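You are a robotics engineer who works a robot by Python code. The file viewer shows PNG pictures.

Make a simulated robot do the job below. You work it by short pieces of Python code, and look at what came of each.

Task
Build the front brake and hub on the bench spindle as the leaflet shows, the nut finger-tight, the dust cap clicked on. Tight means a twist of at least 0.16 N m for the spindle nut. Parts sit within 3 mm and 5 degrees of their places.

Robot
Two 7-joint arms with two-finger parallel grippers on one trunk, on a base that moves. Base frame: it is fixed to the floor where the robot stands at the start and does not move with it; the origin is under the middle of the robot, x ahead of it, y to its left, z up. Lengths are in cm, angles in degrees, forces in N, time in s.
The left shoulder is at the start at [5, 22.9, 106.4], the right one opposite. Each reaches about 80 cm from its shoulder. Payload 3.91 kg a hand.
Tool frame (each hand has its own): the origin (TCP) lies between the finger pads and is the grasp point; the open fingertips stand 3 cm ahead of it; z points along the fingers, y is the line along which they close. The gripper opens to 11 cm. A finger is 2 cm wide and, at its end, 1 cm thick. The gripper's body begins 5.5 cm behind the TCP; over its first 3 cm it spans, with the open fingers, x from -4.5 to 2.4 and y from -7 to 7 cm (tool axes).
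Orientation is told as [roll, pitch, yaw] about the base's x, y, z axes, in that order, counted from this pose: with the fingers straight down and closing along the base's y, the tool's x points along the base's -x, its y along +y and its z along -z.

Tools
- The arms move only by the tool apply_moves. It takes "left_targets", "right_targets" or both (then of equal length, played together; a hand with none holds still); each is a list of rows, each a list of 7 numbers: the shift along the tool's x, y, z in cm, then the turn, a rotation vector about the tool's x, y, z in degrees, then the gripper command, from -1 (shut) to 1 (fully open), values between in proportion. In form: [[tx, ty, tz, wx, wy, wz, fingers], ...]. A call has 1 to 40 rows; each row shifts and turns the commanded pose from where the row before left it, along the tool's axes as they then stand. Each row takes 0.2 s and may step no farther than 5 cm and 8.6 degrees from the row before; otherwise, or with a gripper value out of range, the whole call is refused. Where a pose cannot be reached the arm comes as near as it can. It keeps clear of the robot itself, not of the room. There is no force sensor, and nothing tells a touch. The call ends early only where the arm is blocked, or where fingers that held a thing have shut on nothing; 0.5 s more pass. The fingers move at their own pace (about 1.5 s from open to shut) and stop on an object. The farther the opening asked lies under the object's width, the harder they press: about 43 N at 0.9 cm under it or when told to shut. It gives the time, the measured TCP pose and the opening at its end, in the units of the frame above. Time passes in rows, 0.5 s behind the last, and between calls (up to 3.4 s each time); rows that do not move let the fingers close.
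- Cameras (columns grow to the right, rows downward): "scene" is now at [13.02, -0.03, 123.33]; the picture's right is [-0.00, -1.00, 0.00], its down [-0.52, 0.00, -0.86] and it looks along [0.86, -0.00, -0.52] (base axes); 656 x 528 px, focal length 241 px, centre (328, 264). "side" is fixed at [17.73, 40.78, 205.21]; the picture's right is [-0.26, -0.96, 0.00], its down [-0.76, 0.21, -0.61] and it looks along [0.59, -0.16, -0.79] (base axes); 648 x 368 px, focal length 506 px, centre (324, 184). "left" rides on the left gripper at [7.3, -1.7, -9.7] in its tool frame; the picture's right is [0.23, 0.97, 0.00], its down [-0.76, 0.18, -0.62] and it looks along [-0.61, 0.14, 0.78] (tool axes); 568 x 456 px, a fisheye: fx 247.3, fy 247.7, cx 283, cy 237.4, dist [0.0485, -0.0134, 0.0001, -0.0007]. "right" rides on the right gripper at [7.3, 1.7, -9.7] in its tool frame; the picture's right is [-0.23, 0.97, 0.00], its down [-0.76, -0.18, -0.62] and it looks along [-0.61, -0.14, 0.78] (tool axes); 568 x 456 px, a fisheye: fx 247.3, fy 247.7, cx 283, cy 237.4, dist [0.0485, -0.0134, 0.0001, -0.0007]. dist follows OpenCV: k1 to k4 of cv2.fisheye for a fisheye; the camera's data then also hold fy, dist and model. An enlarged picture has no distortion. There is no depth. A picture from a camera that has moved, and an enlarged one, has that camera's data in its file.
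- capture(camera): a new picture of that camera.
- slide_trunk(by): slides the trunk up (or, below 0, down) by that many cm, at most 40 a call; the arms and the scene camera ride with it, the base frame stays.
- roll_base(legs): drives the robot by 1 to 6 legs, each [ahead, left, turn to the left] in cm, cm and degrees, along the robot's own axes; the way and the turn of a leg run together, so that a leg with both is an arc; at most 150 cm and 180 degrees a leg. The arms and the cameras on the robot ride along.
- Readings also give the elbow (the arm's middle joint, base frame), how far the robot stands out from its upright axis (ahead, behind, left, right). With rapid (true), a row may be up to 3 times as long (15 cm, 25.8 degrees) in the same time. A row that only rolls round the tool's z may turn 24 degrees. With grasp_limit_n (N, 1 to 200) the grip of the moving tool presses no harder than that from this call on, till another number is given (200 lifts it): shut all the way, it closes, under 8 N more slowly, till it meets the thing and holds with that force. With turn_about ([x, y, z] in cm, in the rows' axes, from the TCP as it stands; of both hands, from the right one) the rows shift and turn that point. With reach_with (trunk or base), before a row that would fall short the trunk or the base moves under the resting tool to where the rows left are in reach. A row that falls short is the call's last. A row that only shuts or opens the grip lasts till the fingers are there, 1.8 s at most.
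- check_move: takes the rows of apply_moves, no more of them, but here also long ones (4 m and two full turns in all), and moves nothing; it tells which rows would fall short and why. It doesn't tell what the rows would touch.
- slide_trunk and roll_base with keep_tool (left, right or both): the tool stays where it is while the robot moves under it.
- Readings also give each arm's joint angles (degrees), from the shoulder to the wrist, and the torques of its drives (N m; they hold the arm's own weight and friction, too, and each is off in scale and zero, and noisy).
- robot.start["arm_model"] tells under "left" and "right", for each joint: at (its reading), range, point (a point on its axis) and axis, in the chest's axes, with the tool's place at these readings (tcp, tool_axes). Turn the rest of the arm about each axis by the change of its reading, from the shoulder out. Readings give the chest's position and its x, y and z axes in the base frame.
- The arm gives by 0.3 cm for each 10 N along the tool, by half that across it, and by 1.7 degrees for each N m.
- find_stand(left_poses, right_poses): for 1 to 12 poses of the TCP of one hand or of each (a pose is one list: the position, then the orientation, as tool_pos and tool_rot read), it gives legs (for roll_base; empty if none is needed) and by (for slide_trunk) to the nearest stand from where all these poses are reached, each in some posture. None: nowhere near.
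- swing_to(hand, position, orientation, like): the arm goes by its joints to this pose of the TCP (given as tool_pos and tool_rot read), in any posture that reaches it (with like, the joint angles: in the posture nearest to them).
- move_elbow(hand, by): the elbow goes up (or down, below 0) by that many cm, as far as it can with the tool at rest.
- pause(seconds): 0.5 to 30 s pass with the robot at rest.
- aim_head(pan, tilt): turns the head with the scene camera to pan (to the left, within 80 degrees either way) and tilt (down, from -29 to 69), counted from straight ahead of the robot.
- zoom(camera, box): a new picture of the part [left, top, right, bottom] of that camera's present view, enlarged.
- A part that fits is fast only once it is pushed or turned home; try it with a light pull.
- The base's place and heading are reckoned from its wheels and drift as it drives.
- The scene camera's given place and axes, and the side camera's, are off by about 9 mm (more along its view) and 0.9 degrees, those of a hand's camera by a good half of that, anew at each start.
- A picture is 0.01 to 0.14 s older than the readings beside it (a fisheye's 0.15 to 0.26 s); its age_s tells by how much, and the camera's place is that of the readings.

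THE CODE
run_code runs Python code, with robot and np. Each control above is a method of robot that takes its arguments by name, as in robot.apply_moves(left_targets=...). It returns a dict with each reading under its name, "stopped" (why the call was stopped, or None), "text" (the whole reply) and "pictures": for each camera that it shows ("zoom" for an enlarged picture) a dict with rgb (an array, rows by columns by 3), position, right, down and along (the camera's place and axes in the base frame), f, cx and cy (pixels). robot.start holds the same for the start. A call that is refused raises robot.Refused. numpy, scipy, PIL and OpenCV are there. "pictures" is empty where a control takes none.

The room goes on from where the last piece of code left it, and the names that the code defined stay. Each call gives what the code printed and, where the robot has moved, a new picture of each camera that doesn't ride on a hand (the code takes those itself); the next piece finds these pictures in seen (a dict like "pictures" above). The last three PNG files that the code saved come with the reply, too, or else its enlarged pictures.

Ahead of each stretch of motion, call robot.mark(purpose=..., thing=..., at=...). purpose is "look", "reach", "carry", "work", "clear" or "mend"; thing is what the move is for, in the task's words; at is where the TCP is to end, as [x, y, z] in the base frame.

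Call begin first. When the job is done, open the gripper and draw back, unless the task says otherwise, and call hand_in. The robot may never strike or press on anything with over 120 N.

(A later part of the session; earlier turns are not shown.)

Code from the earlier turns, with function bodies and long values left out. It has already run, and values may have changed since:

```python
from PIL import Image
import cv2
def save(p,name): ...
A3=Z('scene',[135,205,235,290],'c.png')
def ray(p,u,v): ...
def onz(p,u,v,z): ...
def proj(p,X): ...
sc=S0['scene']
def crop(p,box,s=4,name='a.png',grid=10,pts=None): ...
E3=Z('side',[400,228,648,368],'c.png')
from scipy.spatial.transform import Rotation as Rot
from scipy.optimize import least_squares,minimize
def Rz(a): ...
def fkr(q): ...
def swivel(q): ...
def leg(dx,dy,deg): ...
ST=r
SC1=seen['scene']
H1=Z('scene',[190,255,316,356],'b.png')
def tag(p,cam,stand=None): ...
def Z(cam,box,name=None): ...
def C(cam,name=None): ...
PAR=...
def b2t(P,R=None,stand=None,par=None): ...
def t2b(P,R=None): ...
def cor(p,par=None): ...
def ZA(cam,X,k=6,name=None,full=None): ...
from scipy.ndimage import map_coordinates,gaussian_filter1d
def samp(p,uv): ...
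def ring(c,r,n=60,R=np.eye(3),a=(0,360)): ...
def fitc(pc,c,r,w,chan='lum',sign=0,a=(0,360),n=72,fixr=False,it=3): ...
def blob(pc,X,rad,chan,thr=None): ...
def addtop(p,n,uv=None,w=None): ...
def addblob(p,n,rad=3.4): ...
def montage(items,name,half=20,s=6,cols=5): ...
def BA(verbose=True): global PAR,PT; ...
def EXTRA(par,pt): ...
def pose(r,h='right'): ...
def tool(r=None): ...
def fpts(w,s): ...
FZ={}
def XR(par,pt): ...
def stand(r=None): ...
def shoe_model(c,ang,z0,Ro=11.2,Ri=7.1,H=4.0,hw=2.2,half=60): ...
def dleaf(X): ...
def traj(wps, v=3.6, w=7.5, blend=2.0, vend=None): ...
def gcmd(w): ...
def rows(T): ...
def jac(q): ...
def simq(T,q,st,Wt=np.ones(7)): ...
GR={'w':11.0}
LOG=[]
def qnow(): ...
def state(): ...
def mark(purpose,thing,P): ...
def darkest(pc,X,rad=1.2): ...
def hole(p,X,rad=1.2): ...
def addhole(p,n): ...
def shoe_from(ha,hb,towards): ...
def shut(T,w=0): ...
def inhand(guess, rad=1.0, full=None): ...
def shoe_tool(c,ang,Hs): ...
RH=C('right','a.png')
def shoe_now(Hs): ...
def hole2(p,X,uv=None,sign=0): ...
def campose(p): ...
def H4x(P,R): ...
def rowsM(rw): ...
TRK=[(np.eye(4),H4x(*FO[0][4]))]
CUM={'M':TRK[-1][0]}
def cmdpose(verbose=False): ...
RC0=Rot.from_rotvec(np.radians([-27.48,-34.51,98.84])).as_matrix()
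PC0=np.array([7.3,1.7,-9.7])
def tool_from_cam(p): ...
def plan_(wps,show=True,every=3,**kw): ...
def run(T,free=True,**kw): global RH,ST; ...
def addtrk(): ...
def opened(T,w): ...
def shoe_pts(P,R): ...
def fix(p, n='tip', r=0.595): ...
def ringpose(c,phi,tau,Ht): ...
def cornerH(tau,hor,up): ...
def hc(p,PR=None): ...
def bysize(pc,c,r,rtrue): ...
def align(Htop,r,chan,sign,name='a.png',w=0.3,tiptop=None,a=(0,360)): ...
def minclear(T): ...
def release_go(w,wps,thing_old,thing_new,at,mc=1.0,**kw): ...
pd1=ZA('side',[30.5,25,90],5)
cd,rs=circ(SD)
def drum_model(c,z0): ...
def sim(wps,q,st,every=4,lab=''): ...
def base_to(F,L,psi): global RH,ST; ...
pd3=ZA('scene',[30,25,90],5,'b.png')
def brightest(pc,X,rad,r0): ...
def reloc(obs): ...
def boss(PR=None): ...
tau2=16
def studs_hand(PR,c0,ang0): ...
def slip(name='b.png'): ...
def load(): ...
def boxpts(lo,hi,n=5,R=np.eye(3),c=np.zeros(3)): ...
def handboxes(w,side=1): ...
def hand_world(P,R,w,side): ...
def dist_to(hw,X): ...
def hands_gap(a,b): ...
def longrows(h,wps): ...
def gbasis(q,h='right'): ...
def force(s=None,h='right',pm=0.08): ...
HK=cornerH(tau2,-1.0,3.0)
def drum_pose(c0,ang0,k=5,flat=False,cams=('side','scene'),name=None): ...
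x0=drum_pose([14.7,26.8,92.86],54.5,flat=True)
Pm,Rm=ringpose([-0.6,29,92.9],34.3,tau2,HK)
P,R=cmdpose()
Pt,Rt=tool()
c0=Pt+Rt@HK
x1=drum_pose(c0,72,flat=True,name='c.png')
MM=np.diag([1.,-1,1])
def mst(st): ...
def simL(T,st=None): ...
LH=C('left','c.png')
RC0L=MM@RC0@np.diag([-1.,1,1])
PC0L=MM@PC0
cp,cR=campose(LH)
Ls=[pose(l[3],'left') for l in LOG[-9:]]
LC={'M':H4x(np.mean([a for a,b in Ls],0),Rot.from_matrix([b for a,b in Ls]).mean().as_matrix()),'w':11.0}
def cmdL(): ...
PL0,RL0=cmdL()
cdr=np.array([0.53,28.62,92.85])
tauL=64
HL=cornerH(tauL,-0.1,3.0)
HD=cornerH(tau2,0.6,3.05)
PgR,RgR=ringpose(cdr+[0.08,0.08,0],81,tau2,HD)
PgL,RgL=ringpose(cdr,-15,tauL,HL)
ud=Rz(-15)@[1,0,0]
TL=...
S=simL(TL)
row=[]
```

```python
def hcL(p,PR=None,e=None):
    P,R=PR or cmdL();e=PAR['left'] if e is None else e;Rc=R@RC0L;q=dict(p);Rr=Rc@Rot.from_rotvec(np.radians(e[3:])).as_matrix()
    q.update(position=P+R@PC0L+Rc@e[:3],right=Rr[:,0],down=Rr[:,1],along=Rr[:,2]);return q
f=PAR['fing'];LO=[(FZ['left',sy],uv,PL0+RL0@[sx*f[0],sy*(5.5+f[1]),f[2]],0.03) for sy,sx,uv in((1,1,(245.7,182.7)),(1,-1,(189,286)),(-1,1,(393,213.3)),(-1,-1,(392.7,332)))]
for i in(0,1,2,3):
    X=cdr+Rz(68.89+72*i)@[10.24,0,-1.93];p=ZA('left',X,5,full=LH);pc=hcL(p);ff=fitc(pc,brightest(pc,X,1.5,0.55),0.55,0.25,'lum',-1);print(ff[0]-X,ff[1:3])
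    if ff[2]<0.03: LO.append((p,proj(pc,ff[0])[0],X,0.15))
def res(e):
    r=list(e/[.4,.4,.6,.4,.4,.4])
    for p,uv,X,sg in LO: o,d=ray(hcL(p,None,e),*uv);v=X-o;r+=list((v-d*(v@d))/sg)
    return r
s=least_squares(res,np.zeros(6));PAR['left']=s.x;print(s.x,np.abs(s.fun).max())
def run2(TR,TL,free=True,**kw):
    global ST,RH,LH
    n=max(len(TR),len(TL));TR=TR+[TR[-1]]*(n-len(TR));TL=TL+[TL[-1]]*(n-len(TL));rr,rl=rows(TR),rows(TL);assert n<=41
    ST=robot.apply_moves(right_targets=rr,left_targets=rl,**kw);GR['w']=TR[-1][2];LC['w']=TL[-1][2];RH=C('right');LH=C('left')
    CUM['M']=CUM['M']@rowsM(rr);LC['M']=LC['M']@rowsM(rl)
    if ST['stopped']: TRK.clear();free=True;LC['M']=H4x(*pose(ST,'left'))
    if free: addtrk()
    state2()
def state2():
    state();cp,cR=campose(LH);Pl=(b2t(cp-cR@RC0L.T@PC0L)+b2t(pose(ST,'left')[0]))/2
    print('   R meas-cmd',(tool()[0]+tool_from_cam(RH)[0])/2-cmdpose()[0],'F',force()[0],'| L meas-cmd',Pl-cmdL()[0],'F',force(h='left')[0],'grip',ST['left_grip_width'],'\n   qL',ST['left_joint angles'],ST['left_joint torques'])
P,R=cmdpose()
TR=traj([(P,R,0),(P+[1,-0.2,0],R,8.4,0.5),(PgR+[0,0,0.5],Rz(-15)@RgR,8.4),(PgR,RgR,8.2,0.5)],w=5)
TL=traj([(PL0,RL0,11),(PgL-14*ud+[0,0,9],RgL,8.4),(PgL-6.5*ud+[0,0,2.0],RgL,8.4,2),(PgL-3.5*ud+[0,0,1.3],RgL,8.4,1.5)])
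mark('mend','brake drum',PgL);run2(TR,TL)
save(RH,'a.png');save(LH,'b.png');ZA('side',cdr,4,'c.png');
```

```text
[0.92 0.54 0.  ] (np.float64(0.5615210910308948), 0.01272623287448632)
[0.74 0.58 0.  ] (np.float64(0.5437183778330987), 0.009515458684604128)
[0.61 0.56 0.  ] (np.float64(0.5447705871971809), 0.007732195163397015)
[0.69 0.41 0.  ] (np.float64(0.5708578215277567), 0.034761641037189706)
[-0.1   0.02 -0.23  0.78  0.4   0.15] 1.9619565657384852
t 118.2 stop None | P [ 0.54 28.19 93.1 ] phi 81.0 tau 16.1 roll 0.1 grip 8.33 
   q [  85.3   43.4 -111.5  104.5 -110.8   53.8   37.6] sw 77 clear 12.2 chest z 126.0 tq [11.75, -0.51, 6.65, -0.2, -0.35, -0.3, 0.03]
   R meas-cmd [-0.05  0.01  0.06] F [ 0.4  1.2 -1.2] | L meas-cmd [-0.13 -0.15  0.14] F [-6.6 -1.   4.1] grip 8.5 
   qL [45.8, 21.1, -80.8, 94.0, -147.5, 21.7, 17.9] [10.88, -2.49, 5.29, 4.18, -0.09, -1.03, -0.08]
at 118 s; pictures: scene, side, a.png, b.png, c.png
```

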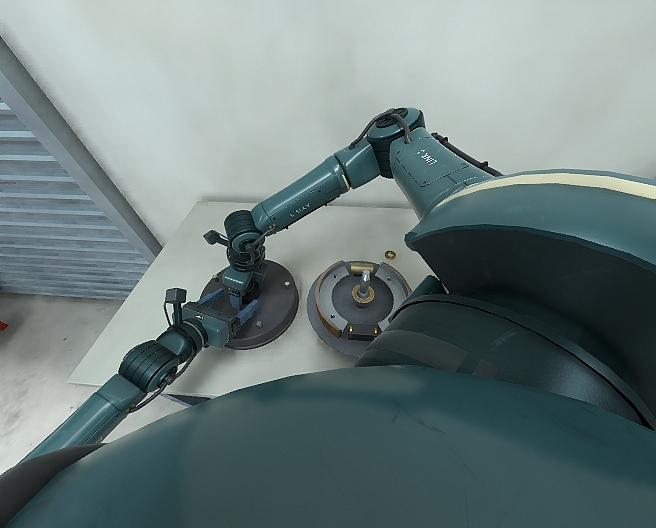

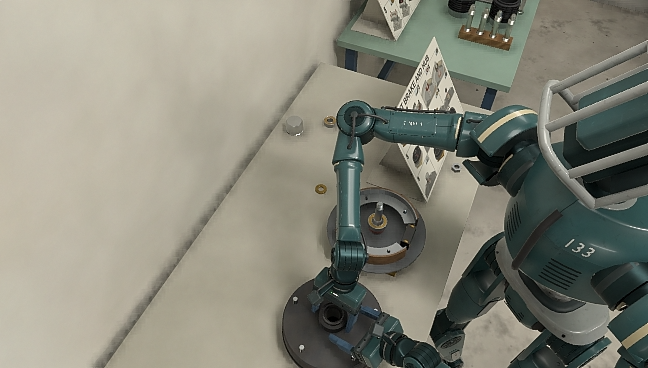

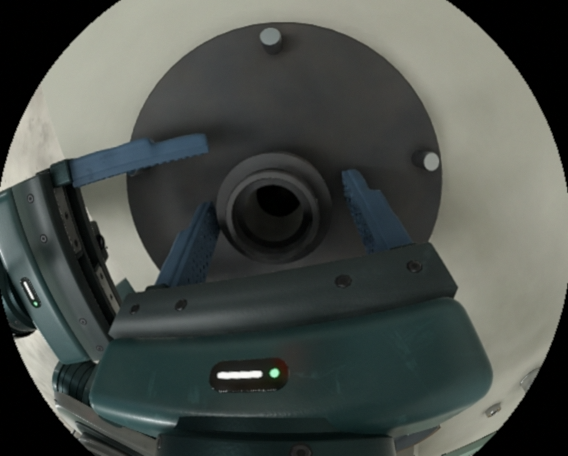

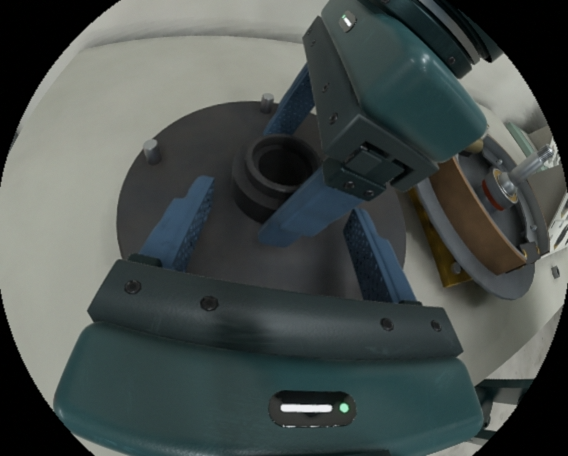

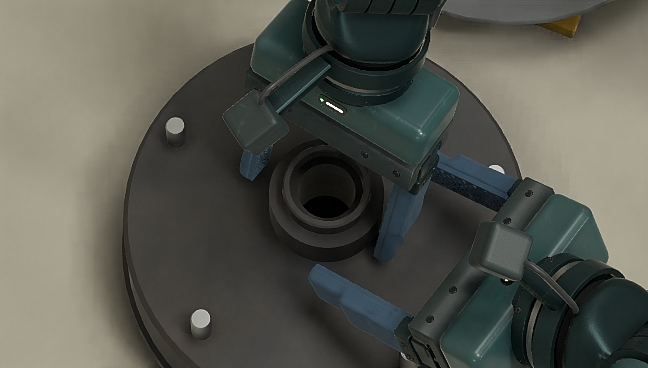

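```python
def bright(p,g=2.2): q=dict(p);q['rgb']=np.clip(np.asarray(p['rgb']).astype(float)*g,0,255);return q
def drum_in_hand(h,c0,ang,PR=None,flat=True,name=None):
    full=RH if h=='right' else LH;H=(lambda p:hc(p,PR)) if h=='right' else (lambda p:hcL(p,PR));x=np.r_[c0,0,0,ang];O_=[]
    Rt=lambda x:Rot.from_rotvec(np.radians([x[3],x[4],0])).as_matrix();model=lambda x,i:x[:3]+Rt(x)@Rz(x[5]+72*i)@[10.24,0,-1.93]
    def zo(X,k):
        u,v=proj(H(full),X)[0];a=284/k;u=np.clip(u,a,568-a);v=np.clip(v,.8*a,456-.8*a);return H(Z(h,[u-a,v-.8*a,u+a,v+.8*a]))
    for i in range(5):
        X=model(x,i);u,v=proj(H(full),X)[0]
        if not(30<u<540 and 15<v<250): continue
        pc=zo(X,5)
        try: f=fitc(pc,brightest(pc,X,1.0,0.55),0.545,0.25,'lum',-1,it=4)
        except Exception: continue
        col=np.nanmean(samp(pc,proj(pc,ring(f[0],0.3,12))),0)
        if abs(f[1]-0.545)<0.05 and f[2]<0.02 and col[0]>0.75*col[2]: O_.append((pc,i,proj(pc,f[0])[0]))
    pc=zo(x[:3],3);EE=[]
    def res(x):
        r=[]
        for p_,i,uv in O_: o,d=ray(p_,*uv);v=model(x,i)-o;r+=list((v-d*(v@d))/0.03)
        for dz,r_,E in EE:
            n=Rt(x)[:,2];c=x[:3]+dz*n
            for uv in E: o,d=ray(pc,*uv);r.append((np.linalg.norm(o+d*((c-o)@n)/(d@n)-c)-r_)/0.05)
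        return np.r_[r,x[3:5]*(30 if flat else 0.5),(x[:3]-c0)/1,(x[5]-ang)/3]
    x=least_squares(res,x).x
    for w in(0.25,0.1):
        EE=[(dz,r_,fitc(pc,x[:3]+[0,0,dz],r_,w,'lum',sg)[3][::3]) for dz,r_,sg in((0,2.22,1),(-1.0,3.4,0),(-1.0,1.7,1))];x=least_squares(res,x,loss='cauchy').x
    print(h,x,[o[1] for o in O_],'med res',np.round(np.median(np.abs(res(x))),2))
    if name: crop(bright(pc),[0,0,568,568],1.2,name,0,[proj(pc,ring(x[:3]+dz*Rt(x)[:,2],r_,30,Rt(x))) for dz,r_ in((0,2.22),(-1,3.4),(-1,1.7),(-3.15,3.4))])
    return x
xr=drum_in_hand('right',cdr,68.9,name='a.png');xl=drum_in_hand('left',cdr,68.9,name='b.png');x1=drum_pose(cdr,68.9,flat=True)
```

```text
right [ 0.35 28.68 92.86  0.   -0.   68.97] [0, 4] med res 0.2
left [ 0.57 28.87 93.03  0.   -0.   68.9 ] [] med res 0.35
drum [ 0.37 28.71 92.85 -0.   -0.   68.75] [('side', 0), ('side', 4), ('scene', 2), ('scene', 3)] max res 0.09
at 118 s; pictures: a.png, b.png
```

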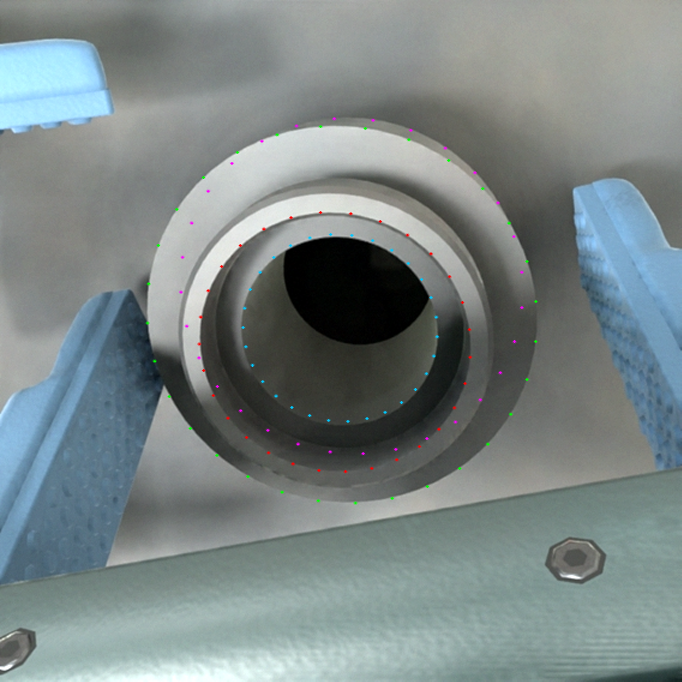

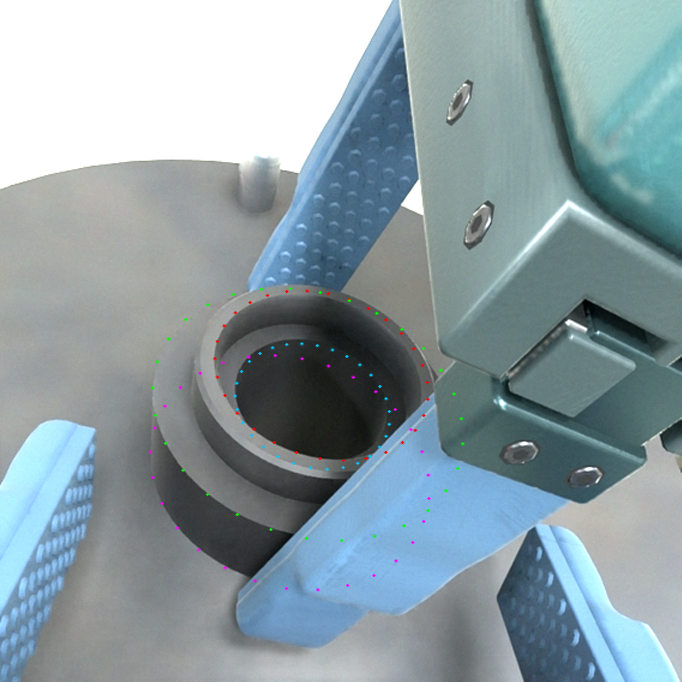

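```python
PLc,RLc=cmdL();X=PLc+fpts(8.5,-1)@RLc.T;ims=[]
for cam,h_ in(('right',200),('side',60),('scene',80)):
    p=ZA(cam,X[:4].mean(0),5 if cam=='right' else 6);pc=hc(p) if cam=='right' else cor(p);uv=proj(pc,X);c=uv[:4].mean(0)
    ims.append(cv2.resize(crop(bright(p,1.6),[c[0]-h_,c[1]-h_,c[0]+h_,c[1]+h_],240/h_,None,0,[uv]),(480,480)));print(cam,'px per cm',240/h_*p['f']/np.linalg.norm(X[0]-pc['position']))
Image.fromarray(np.hstack(ims)).save('a.png')
p=ZA('left',[4,31,92],1.8,full=LH);pc=hcL(p);c=np.array([0.45,28.8,92.85])
crop(bright(p),[0,0,568,568],1.6,'b.png',0,[proj(pc,ring(c+[0,0,dz],r_,30)) for dz,r_ in((0,2.22),(-1,3.4),(-3.15,3.4))]+[proj(pc,np.vstack([ring(c+Rz(68.9+72*i)@[10.24,0,-1.93],0.55,8) for i in(0,4)]))]);
```

```text
right px per cm 78.41571970413229
side px per cm 99.57994318955866
scene px per cm 67.09730981284252
at 118 s; pictures: a.png, b.png
```

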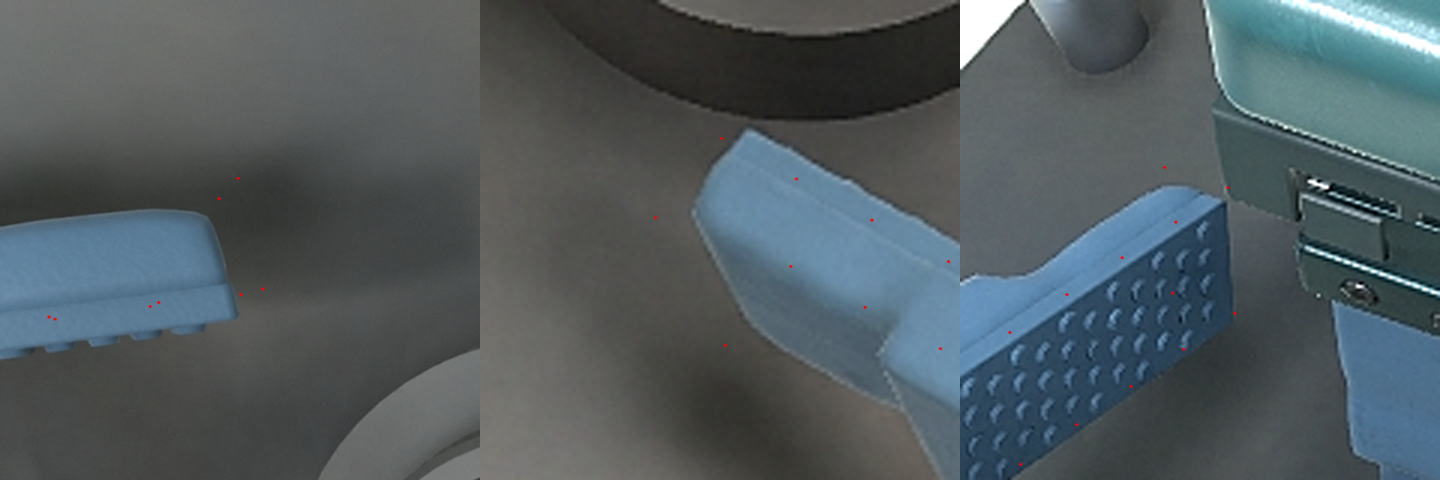

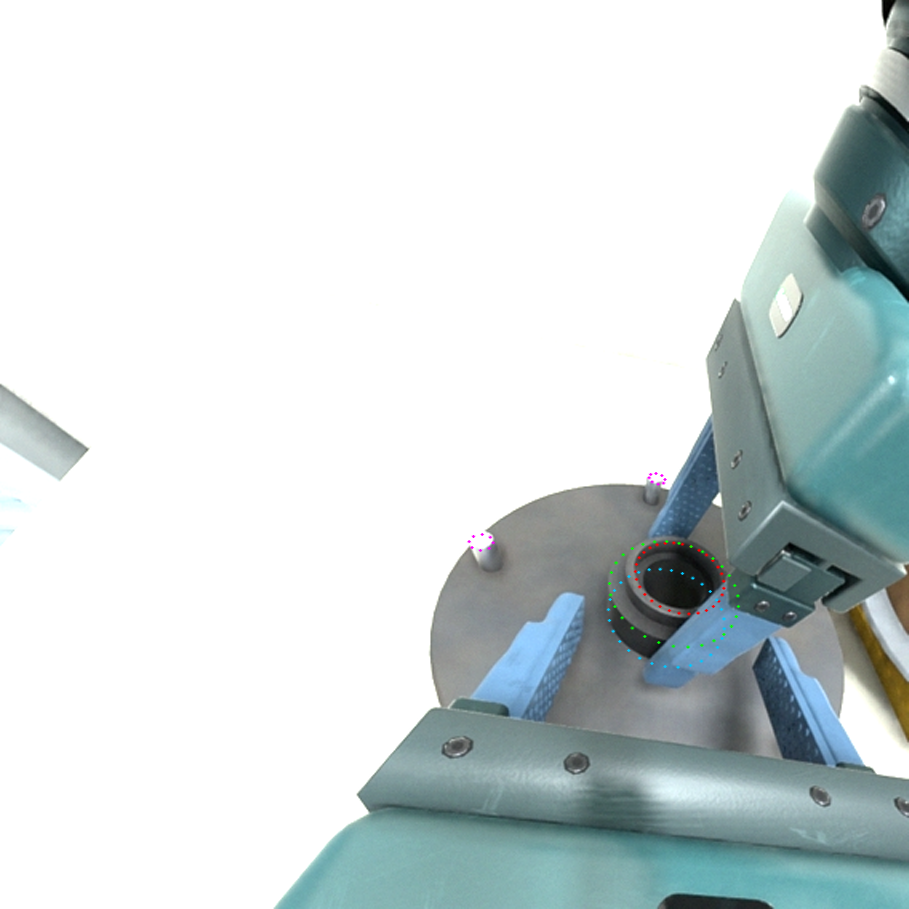

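```python
PgR,RgR=ringpose([0.35,28.68,92.86],81,tau2,HD);PgL,RgL=ringpose([0.58,28.87,92.86],-15,tauL,HL)
P,R=cmdpose();PLc,RLc=cmdL()
TR=traj([(P,R,8.2),(PgR,RgR,7.8,0.3)],blend=1);TR+=[(PgR,RgR,7.8),(PgR,RgR,0)]
TL=shut(traj([(PLc,RLc,8.4),(PgL-0.8*ud+[0,0,0.2],RgL,8.3,0.8),(PgL,RgL,8.2,0.5)]));print(len(TR),len(TL))
run2(TR,TL,free=False,grasp_limit_n=200)
F0={h:force(h=h)[0] for h in('right','left')}
save(RH,'a.png');save(LH,'b.png');ZA('side',cdr,4,'c.png');x1=drum_pose([0.37,28.71,92.85],68.9,flat=True)
```

```text
5 10
t 121.0 stop None | P [ 0.38 28.26 93.14] phi 81.0 tau 16.1 roll 0.2 grip 6.62 
   q [  85.2   43.4 -111.5  105.  -111.3   54.1   38.3] sw 77 clear 12.2 chest z 126.0 tq [11.09, -1.21, 6.54, 1.05, 0.33, -0.73, 0.07]
   R meas-cmd [0.1  0.07 0.12] F [-2.6  0.7 -0.9] | L meas-cmd [-0.21 -0.11  0.23] F [-4.4 -2.7  3. ] grip 6.59 
   qL [47.6, 14.7, -82.5, 84.8, -144.9, 18.8, 15.9] [10.54, -4.41, 5.44, 4.19, -0.12, -0.9, 0.07]
drum [ 0.37 28.77 92.85 -0.   -0.   68.86] [('side', 0), ('side', 4), ('scene', 0), ('scene', 2), ('scene', 3)] max res 0.14
at 121 s; pictures: scene, side, a.png, b.png, c.png
```

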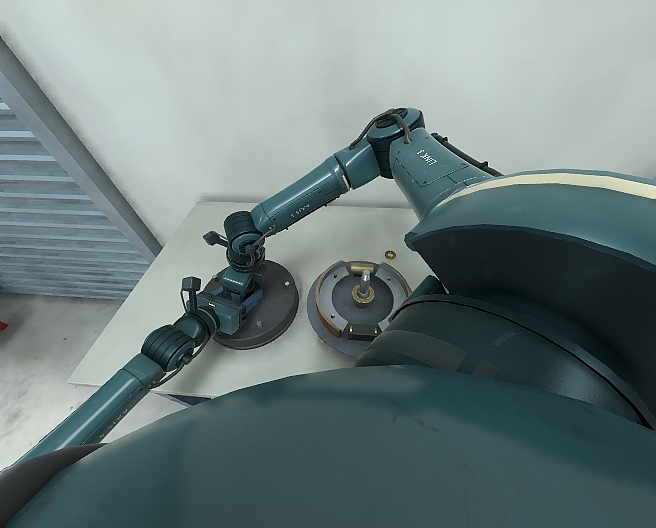

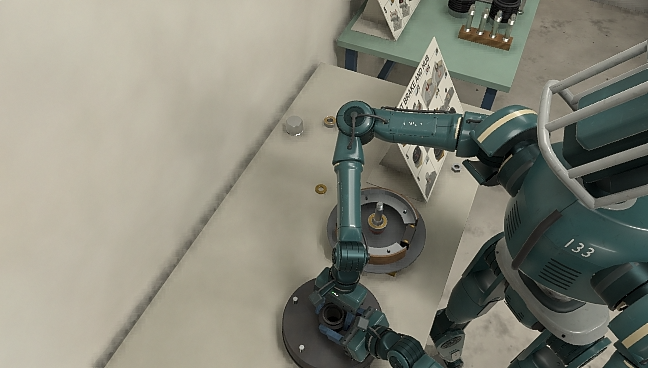

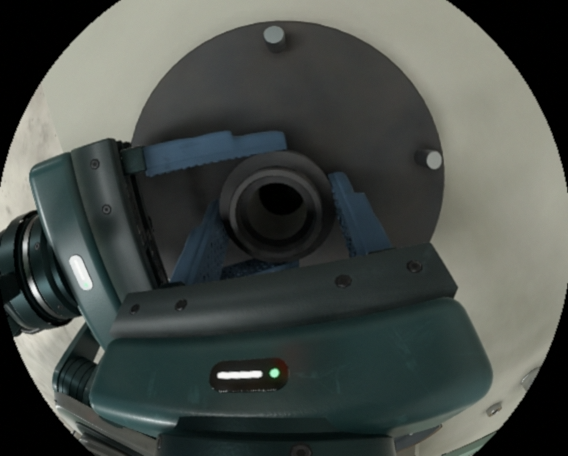

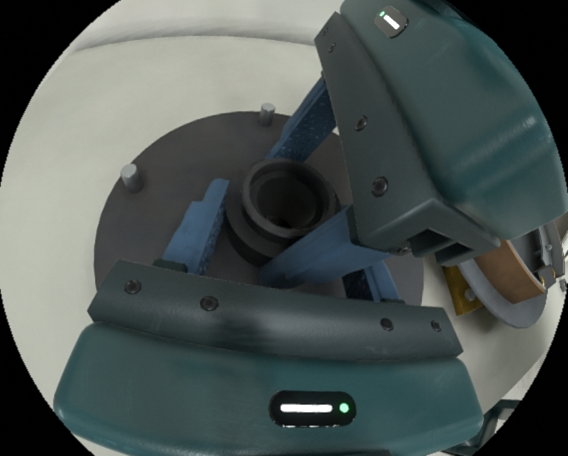

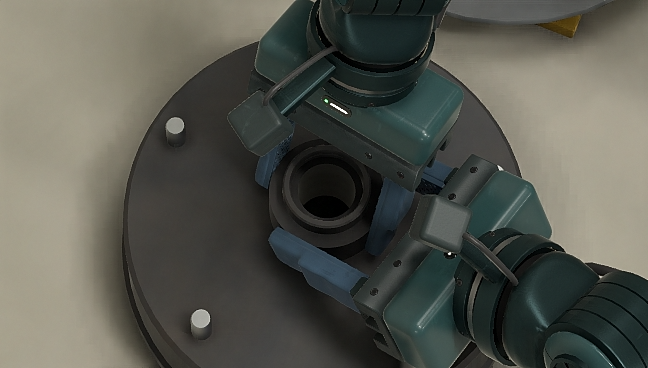

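```python
def both(dR,dL=None,n=None,v=0.3,rot=None,about=None,**kw):
    dL=dR if dL is None else dL;dR,dL=np.array(dR,float),np.array(dL,float);n=n or int(np.ceil(max(np.linalg.norm(dR),np.linalg.norm(dL))/v*1.5));s=np.linspace(0,1,n+1);s=s*s*(3-2*s);Ts=[]
    for (P,R),d in((cmdpose(),dR),(cmdL(),dL)):
        T=[]
        for a in s:
            Q=np.eye(3) if rot is None else Rot.from_rotvec(np.radians(rot)*a).as_matrix();c=P if about is None else np.array(about)
            T.append((c+Q@(P-c)+a*d,Q@R,0))
        Ts.append(T)
    run2(*Ts,free=False,**kw);print('   loads',{h:force(h=h)[0]-F0[h] for h in F0})
PRref=cmdpose();xr0=drum_in_hand('right',np.array([0.35,28.68,92.86]),68.9,PR=PRref,flat=False)
LZ0=Z('left',[170,130,400,315])
mark('carry','brake drum',[0,-0.5,99]);both([0,0,2.0],[0,0,2.4],v=0.35)
xr=drum_in_hand('right',xr0[:3],68.9,PR=PRref,flat=False);print('slip right',xr-xr0)
x1=drum_pose([0.37,28.75,94],68.9,name='c.png');LZ=Z('left',[170,130,400,315]);Image.fromarray(np.hstack([bright(LZ0)['rgb'],bright(LZ)['rgb']]).astype(np.uint8)).save('a.png')
```

```text
right [ 0.34 28.68 92.8   0.46 -0.25 68.99] [0, 4] med res 0.18
t 123.4 stop None | P [ 0.35 28.34 94.01] phi 81.9 tau 15.2 roll -0.1 grip 6.62 
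   q [  86.5   43.7 -111.2  105.6 -109.2   55.4   36.4] sw 77 clear 12.4 chest z 126.0 tq [21.57, -0.54, 17.0, 0.48, -0.99, -2.47, 0.55]
   R meas-cmd [ 0.09  0.08 -1.02] F [-1.   5.5 22.7] | L meas-cmd [ 0.04 -0.2  -0.38] F [-5.4 -0.5 15.4] grip 6.5 
   qL [50.5, 15.3, -83.2, 87.8, -144.7, 21.4, 19.5] [16.59, -6.08, 10.18, 7.21, -0.89, -3.48, -0.24]
   loads {'right': array([ 1.6,  4.8, 23.6]), 'left': array([-1. ,  2.2, 12.4])}
right [ 0.45 28.87 93.56 -3.64  0.47 77.56] [4] med res 0.6
slip right [ 0.12  0.19  0.76 -4.1   0.72  8.57]
drum [ 0.38 28.69 93.02 -0.1  -0.13 69.64] [('side', 0), ('side', 4), ('scene', 0), ('scene', 2), ('scene', 3)] max res 0.04
at 123 s; pictures: scene, side, c.png, a.png
```

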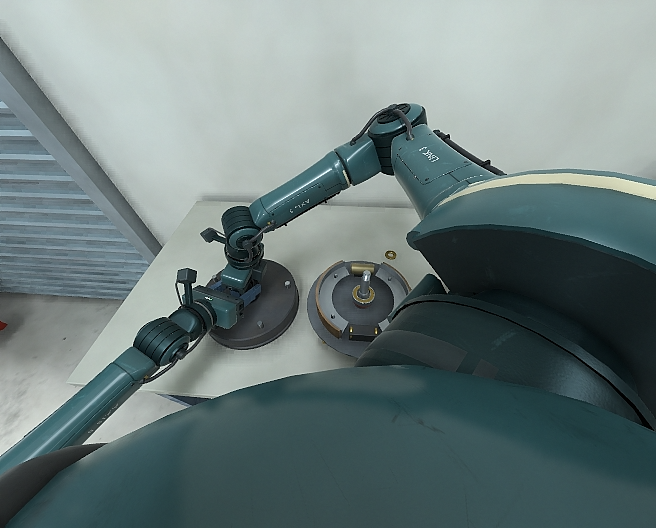

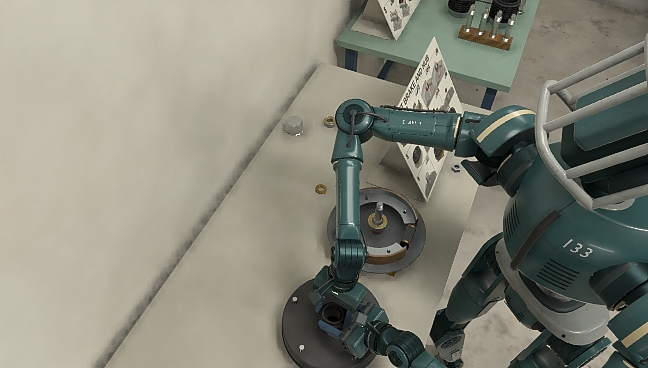

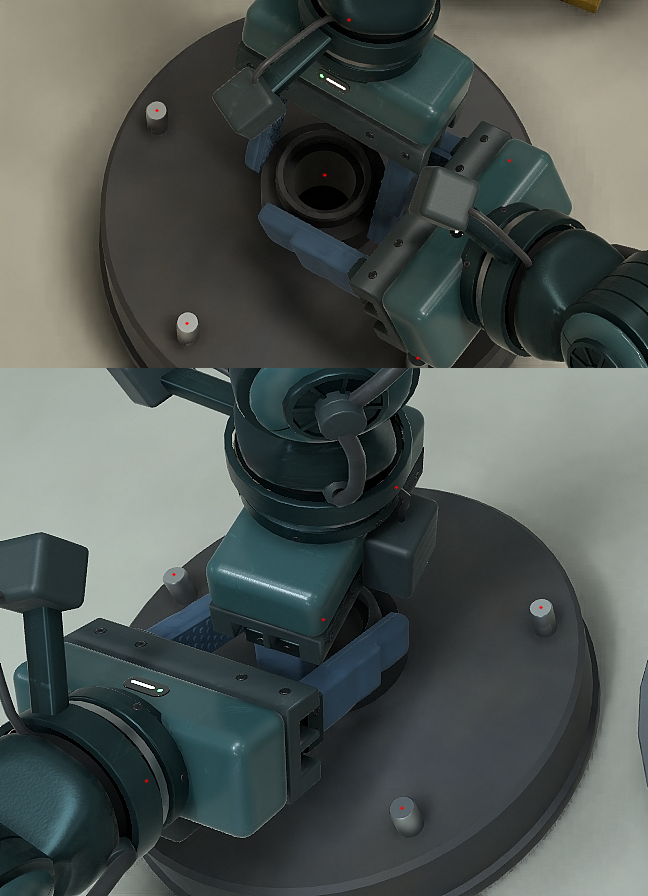

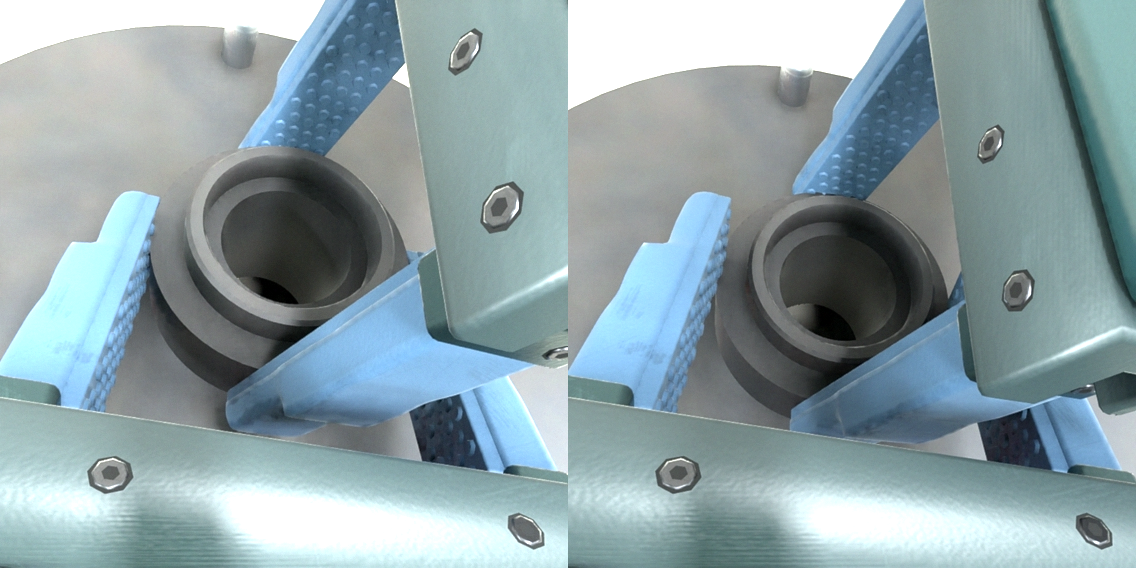

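```python
p1=Z('right',[170,100,400,285]);p2=ZA('scene',[-1,27,91],6);p3=Z('left',[185,175,285,255])
Image.fromarray(np.hstack([bright(p1)['rgb'],bright(p3)['rgb']]).astype(np.uint8)).save('a.png')
p4=ZA('scene',[-9,22,85],6);pc=cor(p4);crop(bright(p4,1.5),[100,100,560,420],2,'b.png',0,[proj(pc,ring([0.38,28.7,83.92],12.65,90))])
P,R=tool();PLm,RLm=b2t(*pose(ST,'left'))
print('corner heights',(P+R@[-0.96,0,3.03]),(PLm+RLm@[-0.96,0,3.03]),np.degrees(Rot.from_matrix(RLm@cmdL()[1].T).as_rotvec()))
print(force(pm=0.4),force(h='left',pm=0.4))
c=fitc(cor(H1),[0,0,89.45],13.2,0.5,'lum',1,n=120);print('plate',c[:3])
c=fitc(cor(pd3),[*cd,83.92],12.6,0.4,'lum',1,a=(130,260),n=60);print('rim',c[:3])
crop(bright(A3,2),[60,280,360,470],4,'c.png',10,[proj(cor(A3),ring([*cd,z],r_,120)) for z,r_ in((83.92,12.6),(84.9,12.6),(89.7,11.8),(89.3,12.2))]);
```

```text
corner heights [ 0.32 28.21 90.83] [ 0.71 28.68 91.8 ] [-0.85  0.42 -0.56]
(array([-0.2,  4.8, 22.8]), array([ 0.2 ,  0.41, -0.37]), array([-0.8,  0.6,  0.7, -0. ,  0.1, -0.1,  0. ])) (array([-5.9, -1.2, 15.1]), array([ 0.19, -0.26,  0.08]), array([-0.2,  0.1, -0.1,  0.1, -0.5, -0.1,  0. ]))
plate (array([-0.15, -0.12, 89.45]), np.float64(13.414331563715294), 0.019011115348135377)
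rim (array([30.19, 25.45, 83.92]), np.float64(12.473949754410523), 0.012799614030581274)
at 123 s; pictures: a.png, b.png, c.png
```

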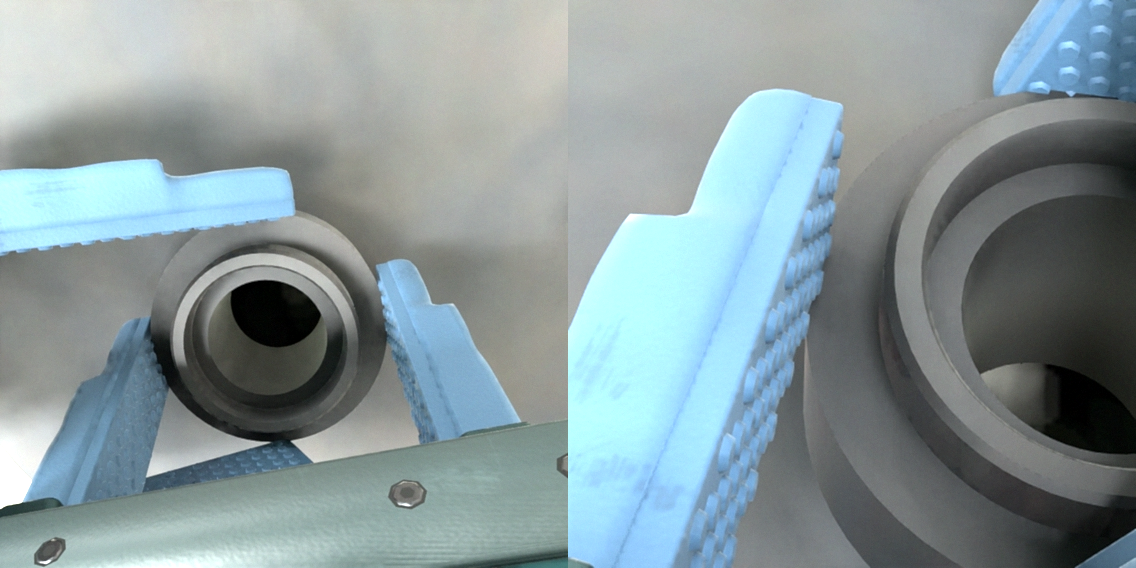

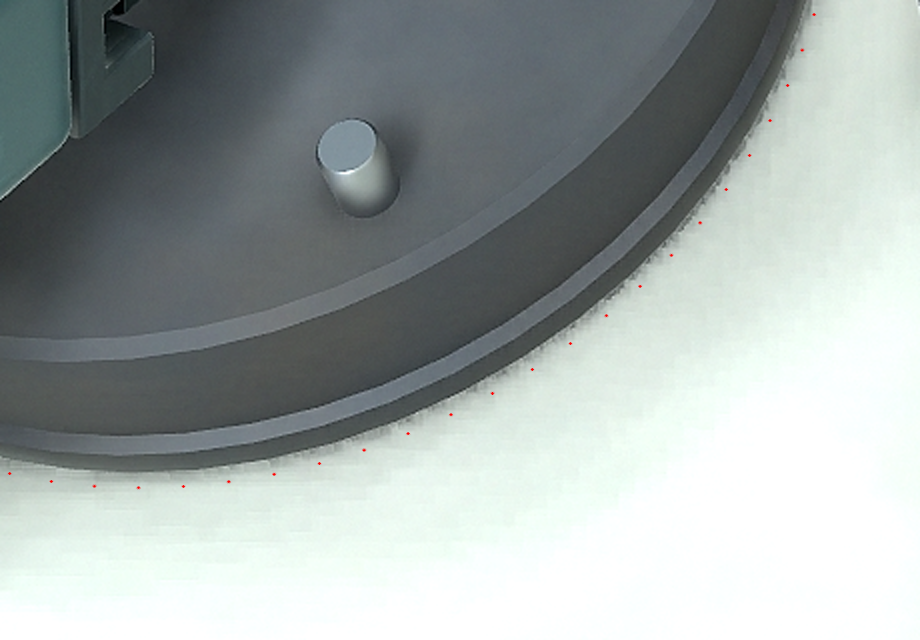

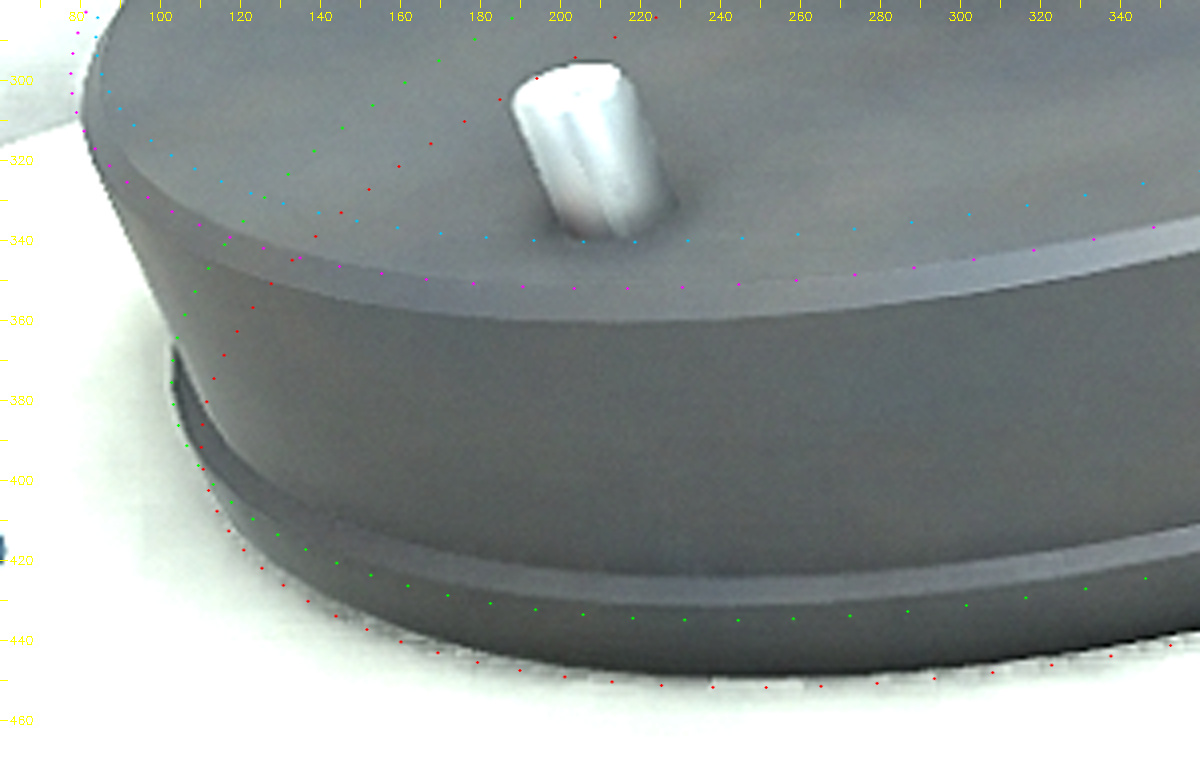

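```python
SB=[262,270,402,350]
def studs_side(z=90.92):
    pc=cor(Z('side',[268,290,388,358]));o=[]
    for i in(0,4):
        X=np.array([0.38,28.72,z])+Rz(69.3+72*i)@[10.24,0,0];f=fitc(pc,brightest(pc,X,1.0,0.55),0.545,0.2,'lum',-1,it=4);o.append(f[0][:2])
    return np.round(np.array(o).ravel(),3)
print('loaded',studs_side())
P,R=cmdpose();PLc,RLc=cmdL()
PgR2=PgR+[0.05,0.03,-0.03];PgL2=PgL+0.3*ud+[0,-0.05,-0.08]
TR=[(P,R,0),(P-[0,0,0.5],R,0),(P-[0,0,1.0],R,0),(P-[0,0,1.0],R,7.6),((P-[0,0,1.0]+PgR2)/2,R,7.6),(PgR2,R,7.6),(PgR2,R,7.6),(PgR2,R,7.6),(PgR2,R,0)]
TL=[(PLc,RLc,0),(PLc-[0,0,0.3],RLc,0),(PLc-[0,0,0.6],RLc,0),(PLc-[0,0,0.6],RLc,7.8),(PLc-[0,0,1.0],RLc,7.8),((PLc-[0,0,1.0]+PgL2)/2,RLc,7.8),(PgL2,RLc,7.8),(PgL2,RLc,7.8),(PgL2,RLc,0)]
mark('mend','brake drum',PgL2);run2(TR,TL,free=False);F0={h:force(h=h)[0] for h in('right','left')};print('unloaded',studs_side())
for d in(0.6,0.4):
    both([0,0,d],[0,0,d],n=3);print(studs_side())
```

```text
loaded [ 3.97 38.18 10.69 28.19]
t 126.4 stop None | P [ 0.28 28.25 92.95] phi 81.1 tau 15.9 roll -0.1 grip 6.64 
   q [  84.8   43.4 -111.1  104.5 -111.    54.1   37.6] sw 77 clear 12.0 chest z 126.0 tq [11.76, -0.17, 6.34, 0.11, -0.58, -0.52, 0.02]
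   R meas-cmd [-0.07  0.09  0.03] F [ 0.3  1.2 -1.3] | L meas-cmd [-0.06 -0.1   0.05] F [-9.6 -4.3  5. ] grip 6.61 
   qL [48.3, 13.9, -83.4, 83.7, -146.1, 18.3, 17.9] [10.81, -4.65, 3.82, 5.4, 0.75, -1.55, -0.01]
unloaded [ 3.97 38.18 10.68 28.19]
t 127.2 stop None | P [ 0.28 28.26 92.95] phi 81.1 tau 15.8 roll -0.1 grip 6.64 
   q [  84.9   43.5 -111.   105.  -111.1   54.3   37.8] sw 77 clear 12.1 chest z 126.0 tq [16.01, 0.37, 10.24, 0.99, -0.27, 0.47, 0.09]
   R meas-cmd [-0.07  0.1  -0.57] F [-0.1 -5.2 14.2] | L meas-cmd [-0.06 -0.06 -0.53] F [-13.3  -0.5  14.6] grip 6.6 
   qL [48.8, 14.2, -83.9, 84.3, -145.3, 18.6, 17.7] [15.03, -4.03, 7.9, 6.9, 0.08, -2.5, 0.06]
   loads {'right': array([-0.4, -6.4, 15.5]), 'left': array([-3.7,  3.8,  9.6])}
[ 3.97 38.18 10.68 28.19]
t 128.2 stop None | P [ 0.28 28.23 92.98] phi 81.7 tau 15.5 roll -0.1 grip 6.63 
   q [  85.1   43.4 -111.   105.  -110.6   54.7   37.1] sw 77 clear 12.3 chest z 126.0 tq [17.54, 0.66, 12.31, 0.64, -0.14, -0.27, 0.25]
   R meas-cmd [-0.01  0.05 -0.97] F [-0.1 -3.  17.3] | L meas-cmd [-0.12 -0.07 -0.89] F [-4.   0.1 25.1] grip 6.58 
   qL [49.3, 14.1, -84.0, 84.7, -144.9, 19.8, 17.7] [21.43, -8.2, 13.9, 9.31, -0.47, -5.56, 0.08]
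   loads {'right': array([-0.4, -4.2, 18.6]), 'left': array([ 5.6,  4.4, 20.1])}
[ 3.94 38.16 10.67 28.19]
at 128 s; pictures: scene, side, 396_zoom.png, 400_zoom.png, 404_zoom.png
```

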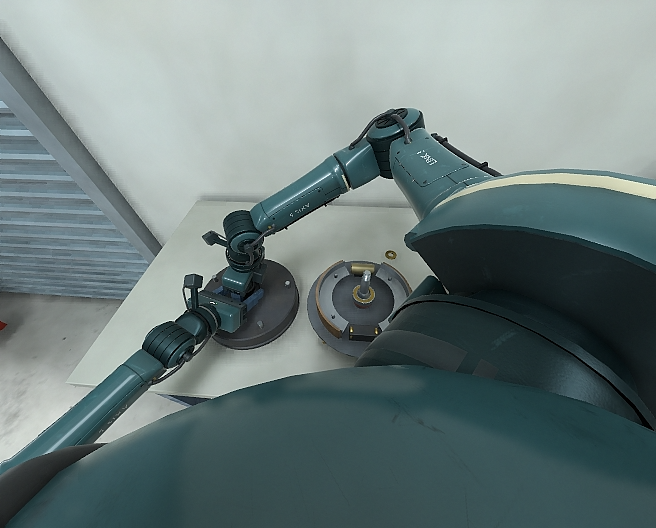

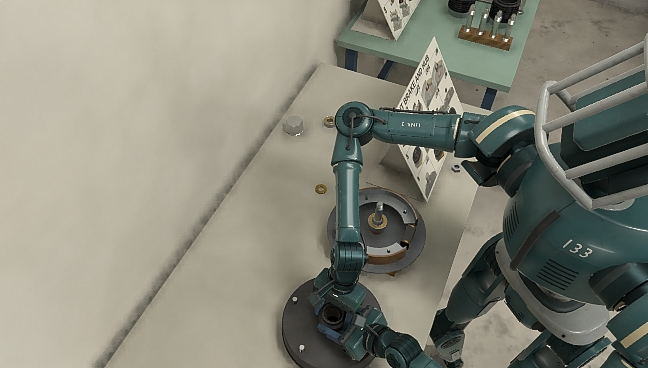

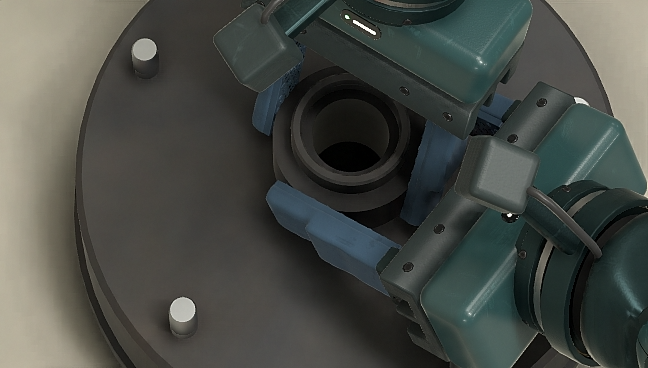

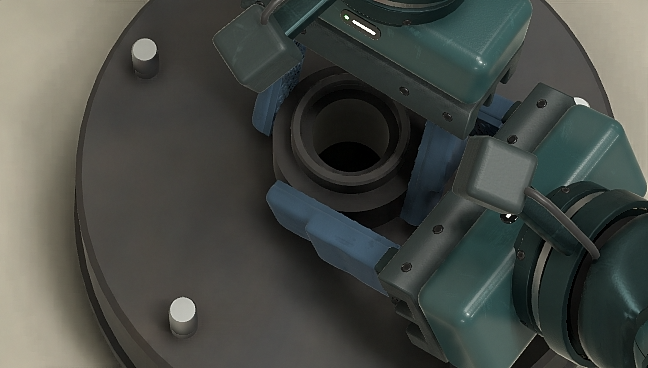

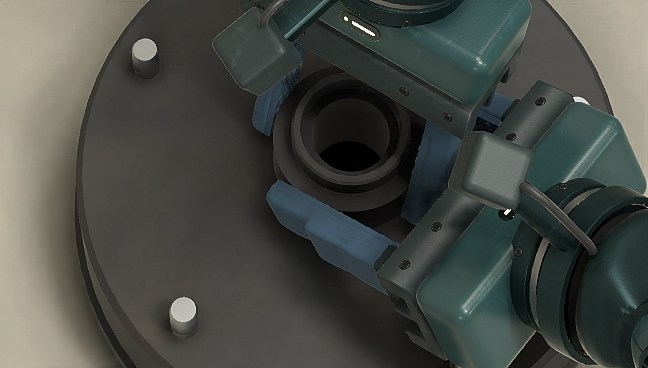

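```python
both([0,0,0.25],[0,0,0.17],n=2);print(studs_side(),force(h='left',pm=0.4))
print(b2t(pose(ST,'left')[0]));save(LH,'a.png')
```

```text
t 128.8 stop None | P [ 0.27 28.21 92.99] phi 81.7 tau 15.5 roll -0.0 grip 6.63 
   q [  85.1   43.4 -111.   105.1 -110.6   54.8   37. ] sw 77 clear 12.3 chest z 126.0 tq [19.43, 0.89, 13.12, 0.71, -0.57, 0.03, 0.44]
   R meas-cmd [-0.03  0.04 -1.19] F [ 0.5 -4.3 21.7] | L meas-cmd [-0.15 -0.13 -0.98] F [-8.4  2.  29.5] grip 6.58 
   qL [49.5, 14.2, -84.1, 84.9, -144.7, 20.1, 17.6] [22.71, -7.1, 15.38, 9.93, -0.8, -5.73, 0.17]
   loads {'right': array([ 0.2, -5.5, 23. ]), 'left': array([ 1.2,  6.3, 24.5])}
[ 3.91 38.14 10.68 28.17] (array([-8.4,  2.4, 28.9]), array([-0.21, -0.26,  0.14]), array([ 0.2,  0.2, -0.5, -0. , -0.4, -0.3,  0.1]))
[-1.33 29.19 92.04]
at 129 s; pictures: scene, side, a.png
```

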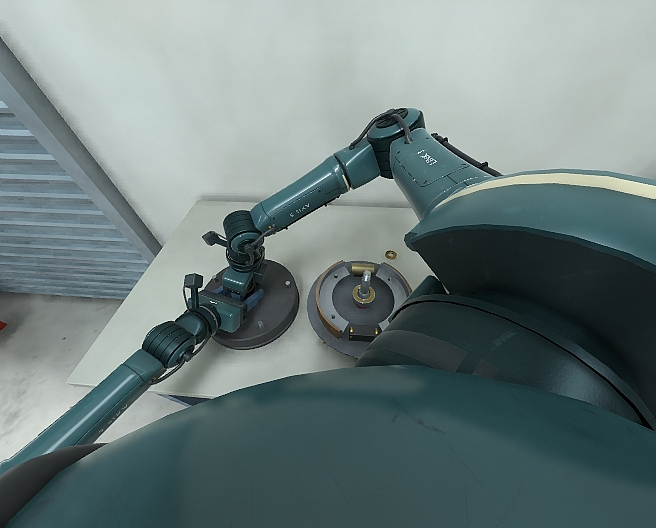

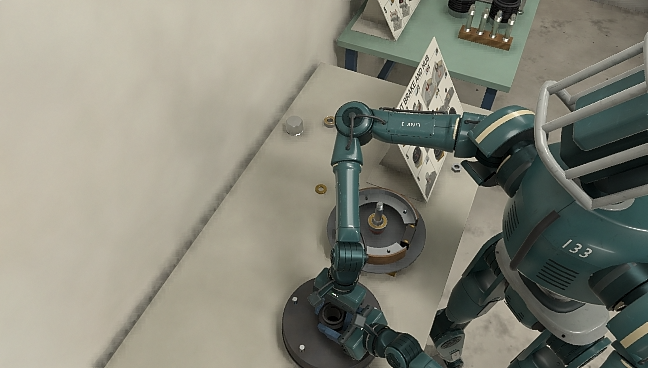

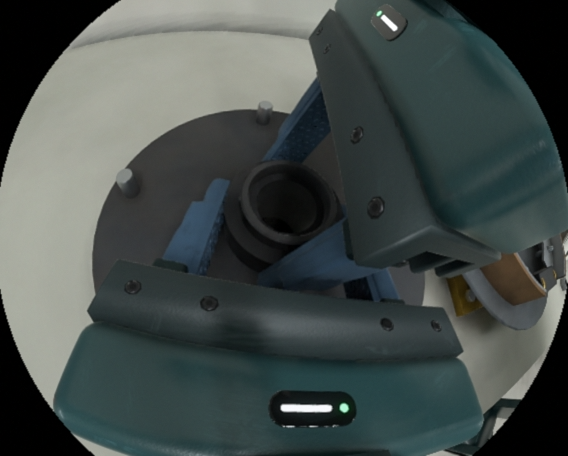

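```python
def edge_pts(pc,Ls,z=83.92,F0_=-21.5,w=1.5):
    out=[]
    for L_ in Ls:
        Fs=F0_+np.linspace(-w,w,121);v=np.mean([samp(pc,proj(pc,np.c_[Fs,np.full(121,L_+d),np.full(121,z)])).mean(-1) for d in np.linspace(-1,1,15)],0)
        if np.isnan(v).any(): continue
        g=np.abs(gaussian_filter1d(v,2,order=1));out.append((L_,round(Fs[g.argmax()],2).item(),round(g.max(),1).item()))
    return out
p=ZA('side',[-21.5,14,84],4);print('side',edge_pts(cor(p),range(2,32,4)));save(p,'a.png')
p=ZA('side',[-21.5,-40,84],4);print('side',edge_pts(cor(p),range(-56,-30,6)))
print('side0',edge_pts(cor(E3),range(-4,32,6)))
print('scene st1',edge_pts(cor(SC1),range(10,62,8)))
p=ZA('scene',[-21.5,30,84],4);print('scene',edge_pts(cor(p),range(18,48,4)));save(p,'b.png')
print('scene0',edge_pts(cor(sc),range(10,62,8)))
pc=cor(pd1);az=np.degrees(np.arctan2(*(cd-pc['position'][:2])[::-1]))
for nm,z,r_,a in(('flat',89.7,11.8,(az+100,az+260)),('wall',89.35,12.1,(az-80,az+80)),('flange',84.9,12.4,(az-125,az-80))): print(nm,np.round(np.median([np.linalg.norm(onz(pc,*uv,z)[:2]-cd) for uv in fitc(pc,[*cd,z],r_,0.2,'lum',0,a=a,it=1)[3]]),2))
pc=cor(pd3);crop(bright(pd3,1.8),[130,250,530,480],3,'c.png',0,[proj(pc,ring([*cd,z],r_,90)) for z,r_ in((83.92,12.4),(84.9,12.4),(89.6,11.8),(89.25,12.1))]);
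```

```text
side [(2, -21.95, 13.7), (6, -21.95, 10.5), (10, -21.95, 8.5), (14, -21.95, 15.6), (18, -21.95, 24.8), (22, -21.9, 4.9)]
side [(-56, -20.65, 3.1), (-50, -22.85, 0.2), (-44, -21.82, 1.5), (-38, -20.98, 0.3), (-32, -20.25, 1.6)]
side0 [(-4, -21.88, 4.9), (2, -21.88, 4.6), (8, -21.92, 6.5), (14, -21.85, 3.6), (20, -21.85, 3.5), (26, -20.15, 8.9)]
scene st1 [(10, -21.88, 3.8), (18, -22.32, 9.7), (26, -22.3, 16.0), (34, -21.88, 4.2), (42, -21.85, 5.6), (50, -21.82, 5.0)]
scene [(18, -21.98, 0.6), (22, -22.0, 0.4), (26, -20.15, 3.8), (30, -21.98, 6.2), (34, -22.42, 20.7), (38, -22.4, 17.4), (42, -22.4, 8.7), (46, -20.9, 4.7)]
scene0 [(10, -22.0, 3.6), (18, -21.95, 4.4), (26, -21.95, 4.3), (34, -21.95, 4.7), (42, -21.95, 4.9), (50, -21.9, 4.0), (58, -21.92, 3.1)]
flat 11.93
wall 11.93
flange 12.51
at 129 s; pictures: a.png, b.png, c.png
```

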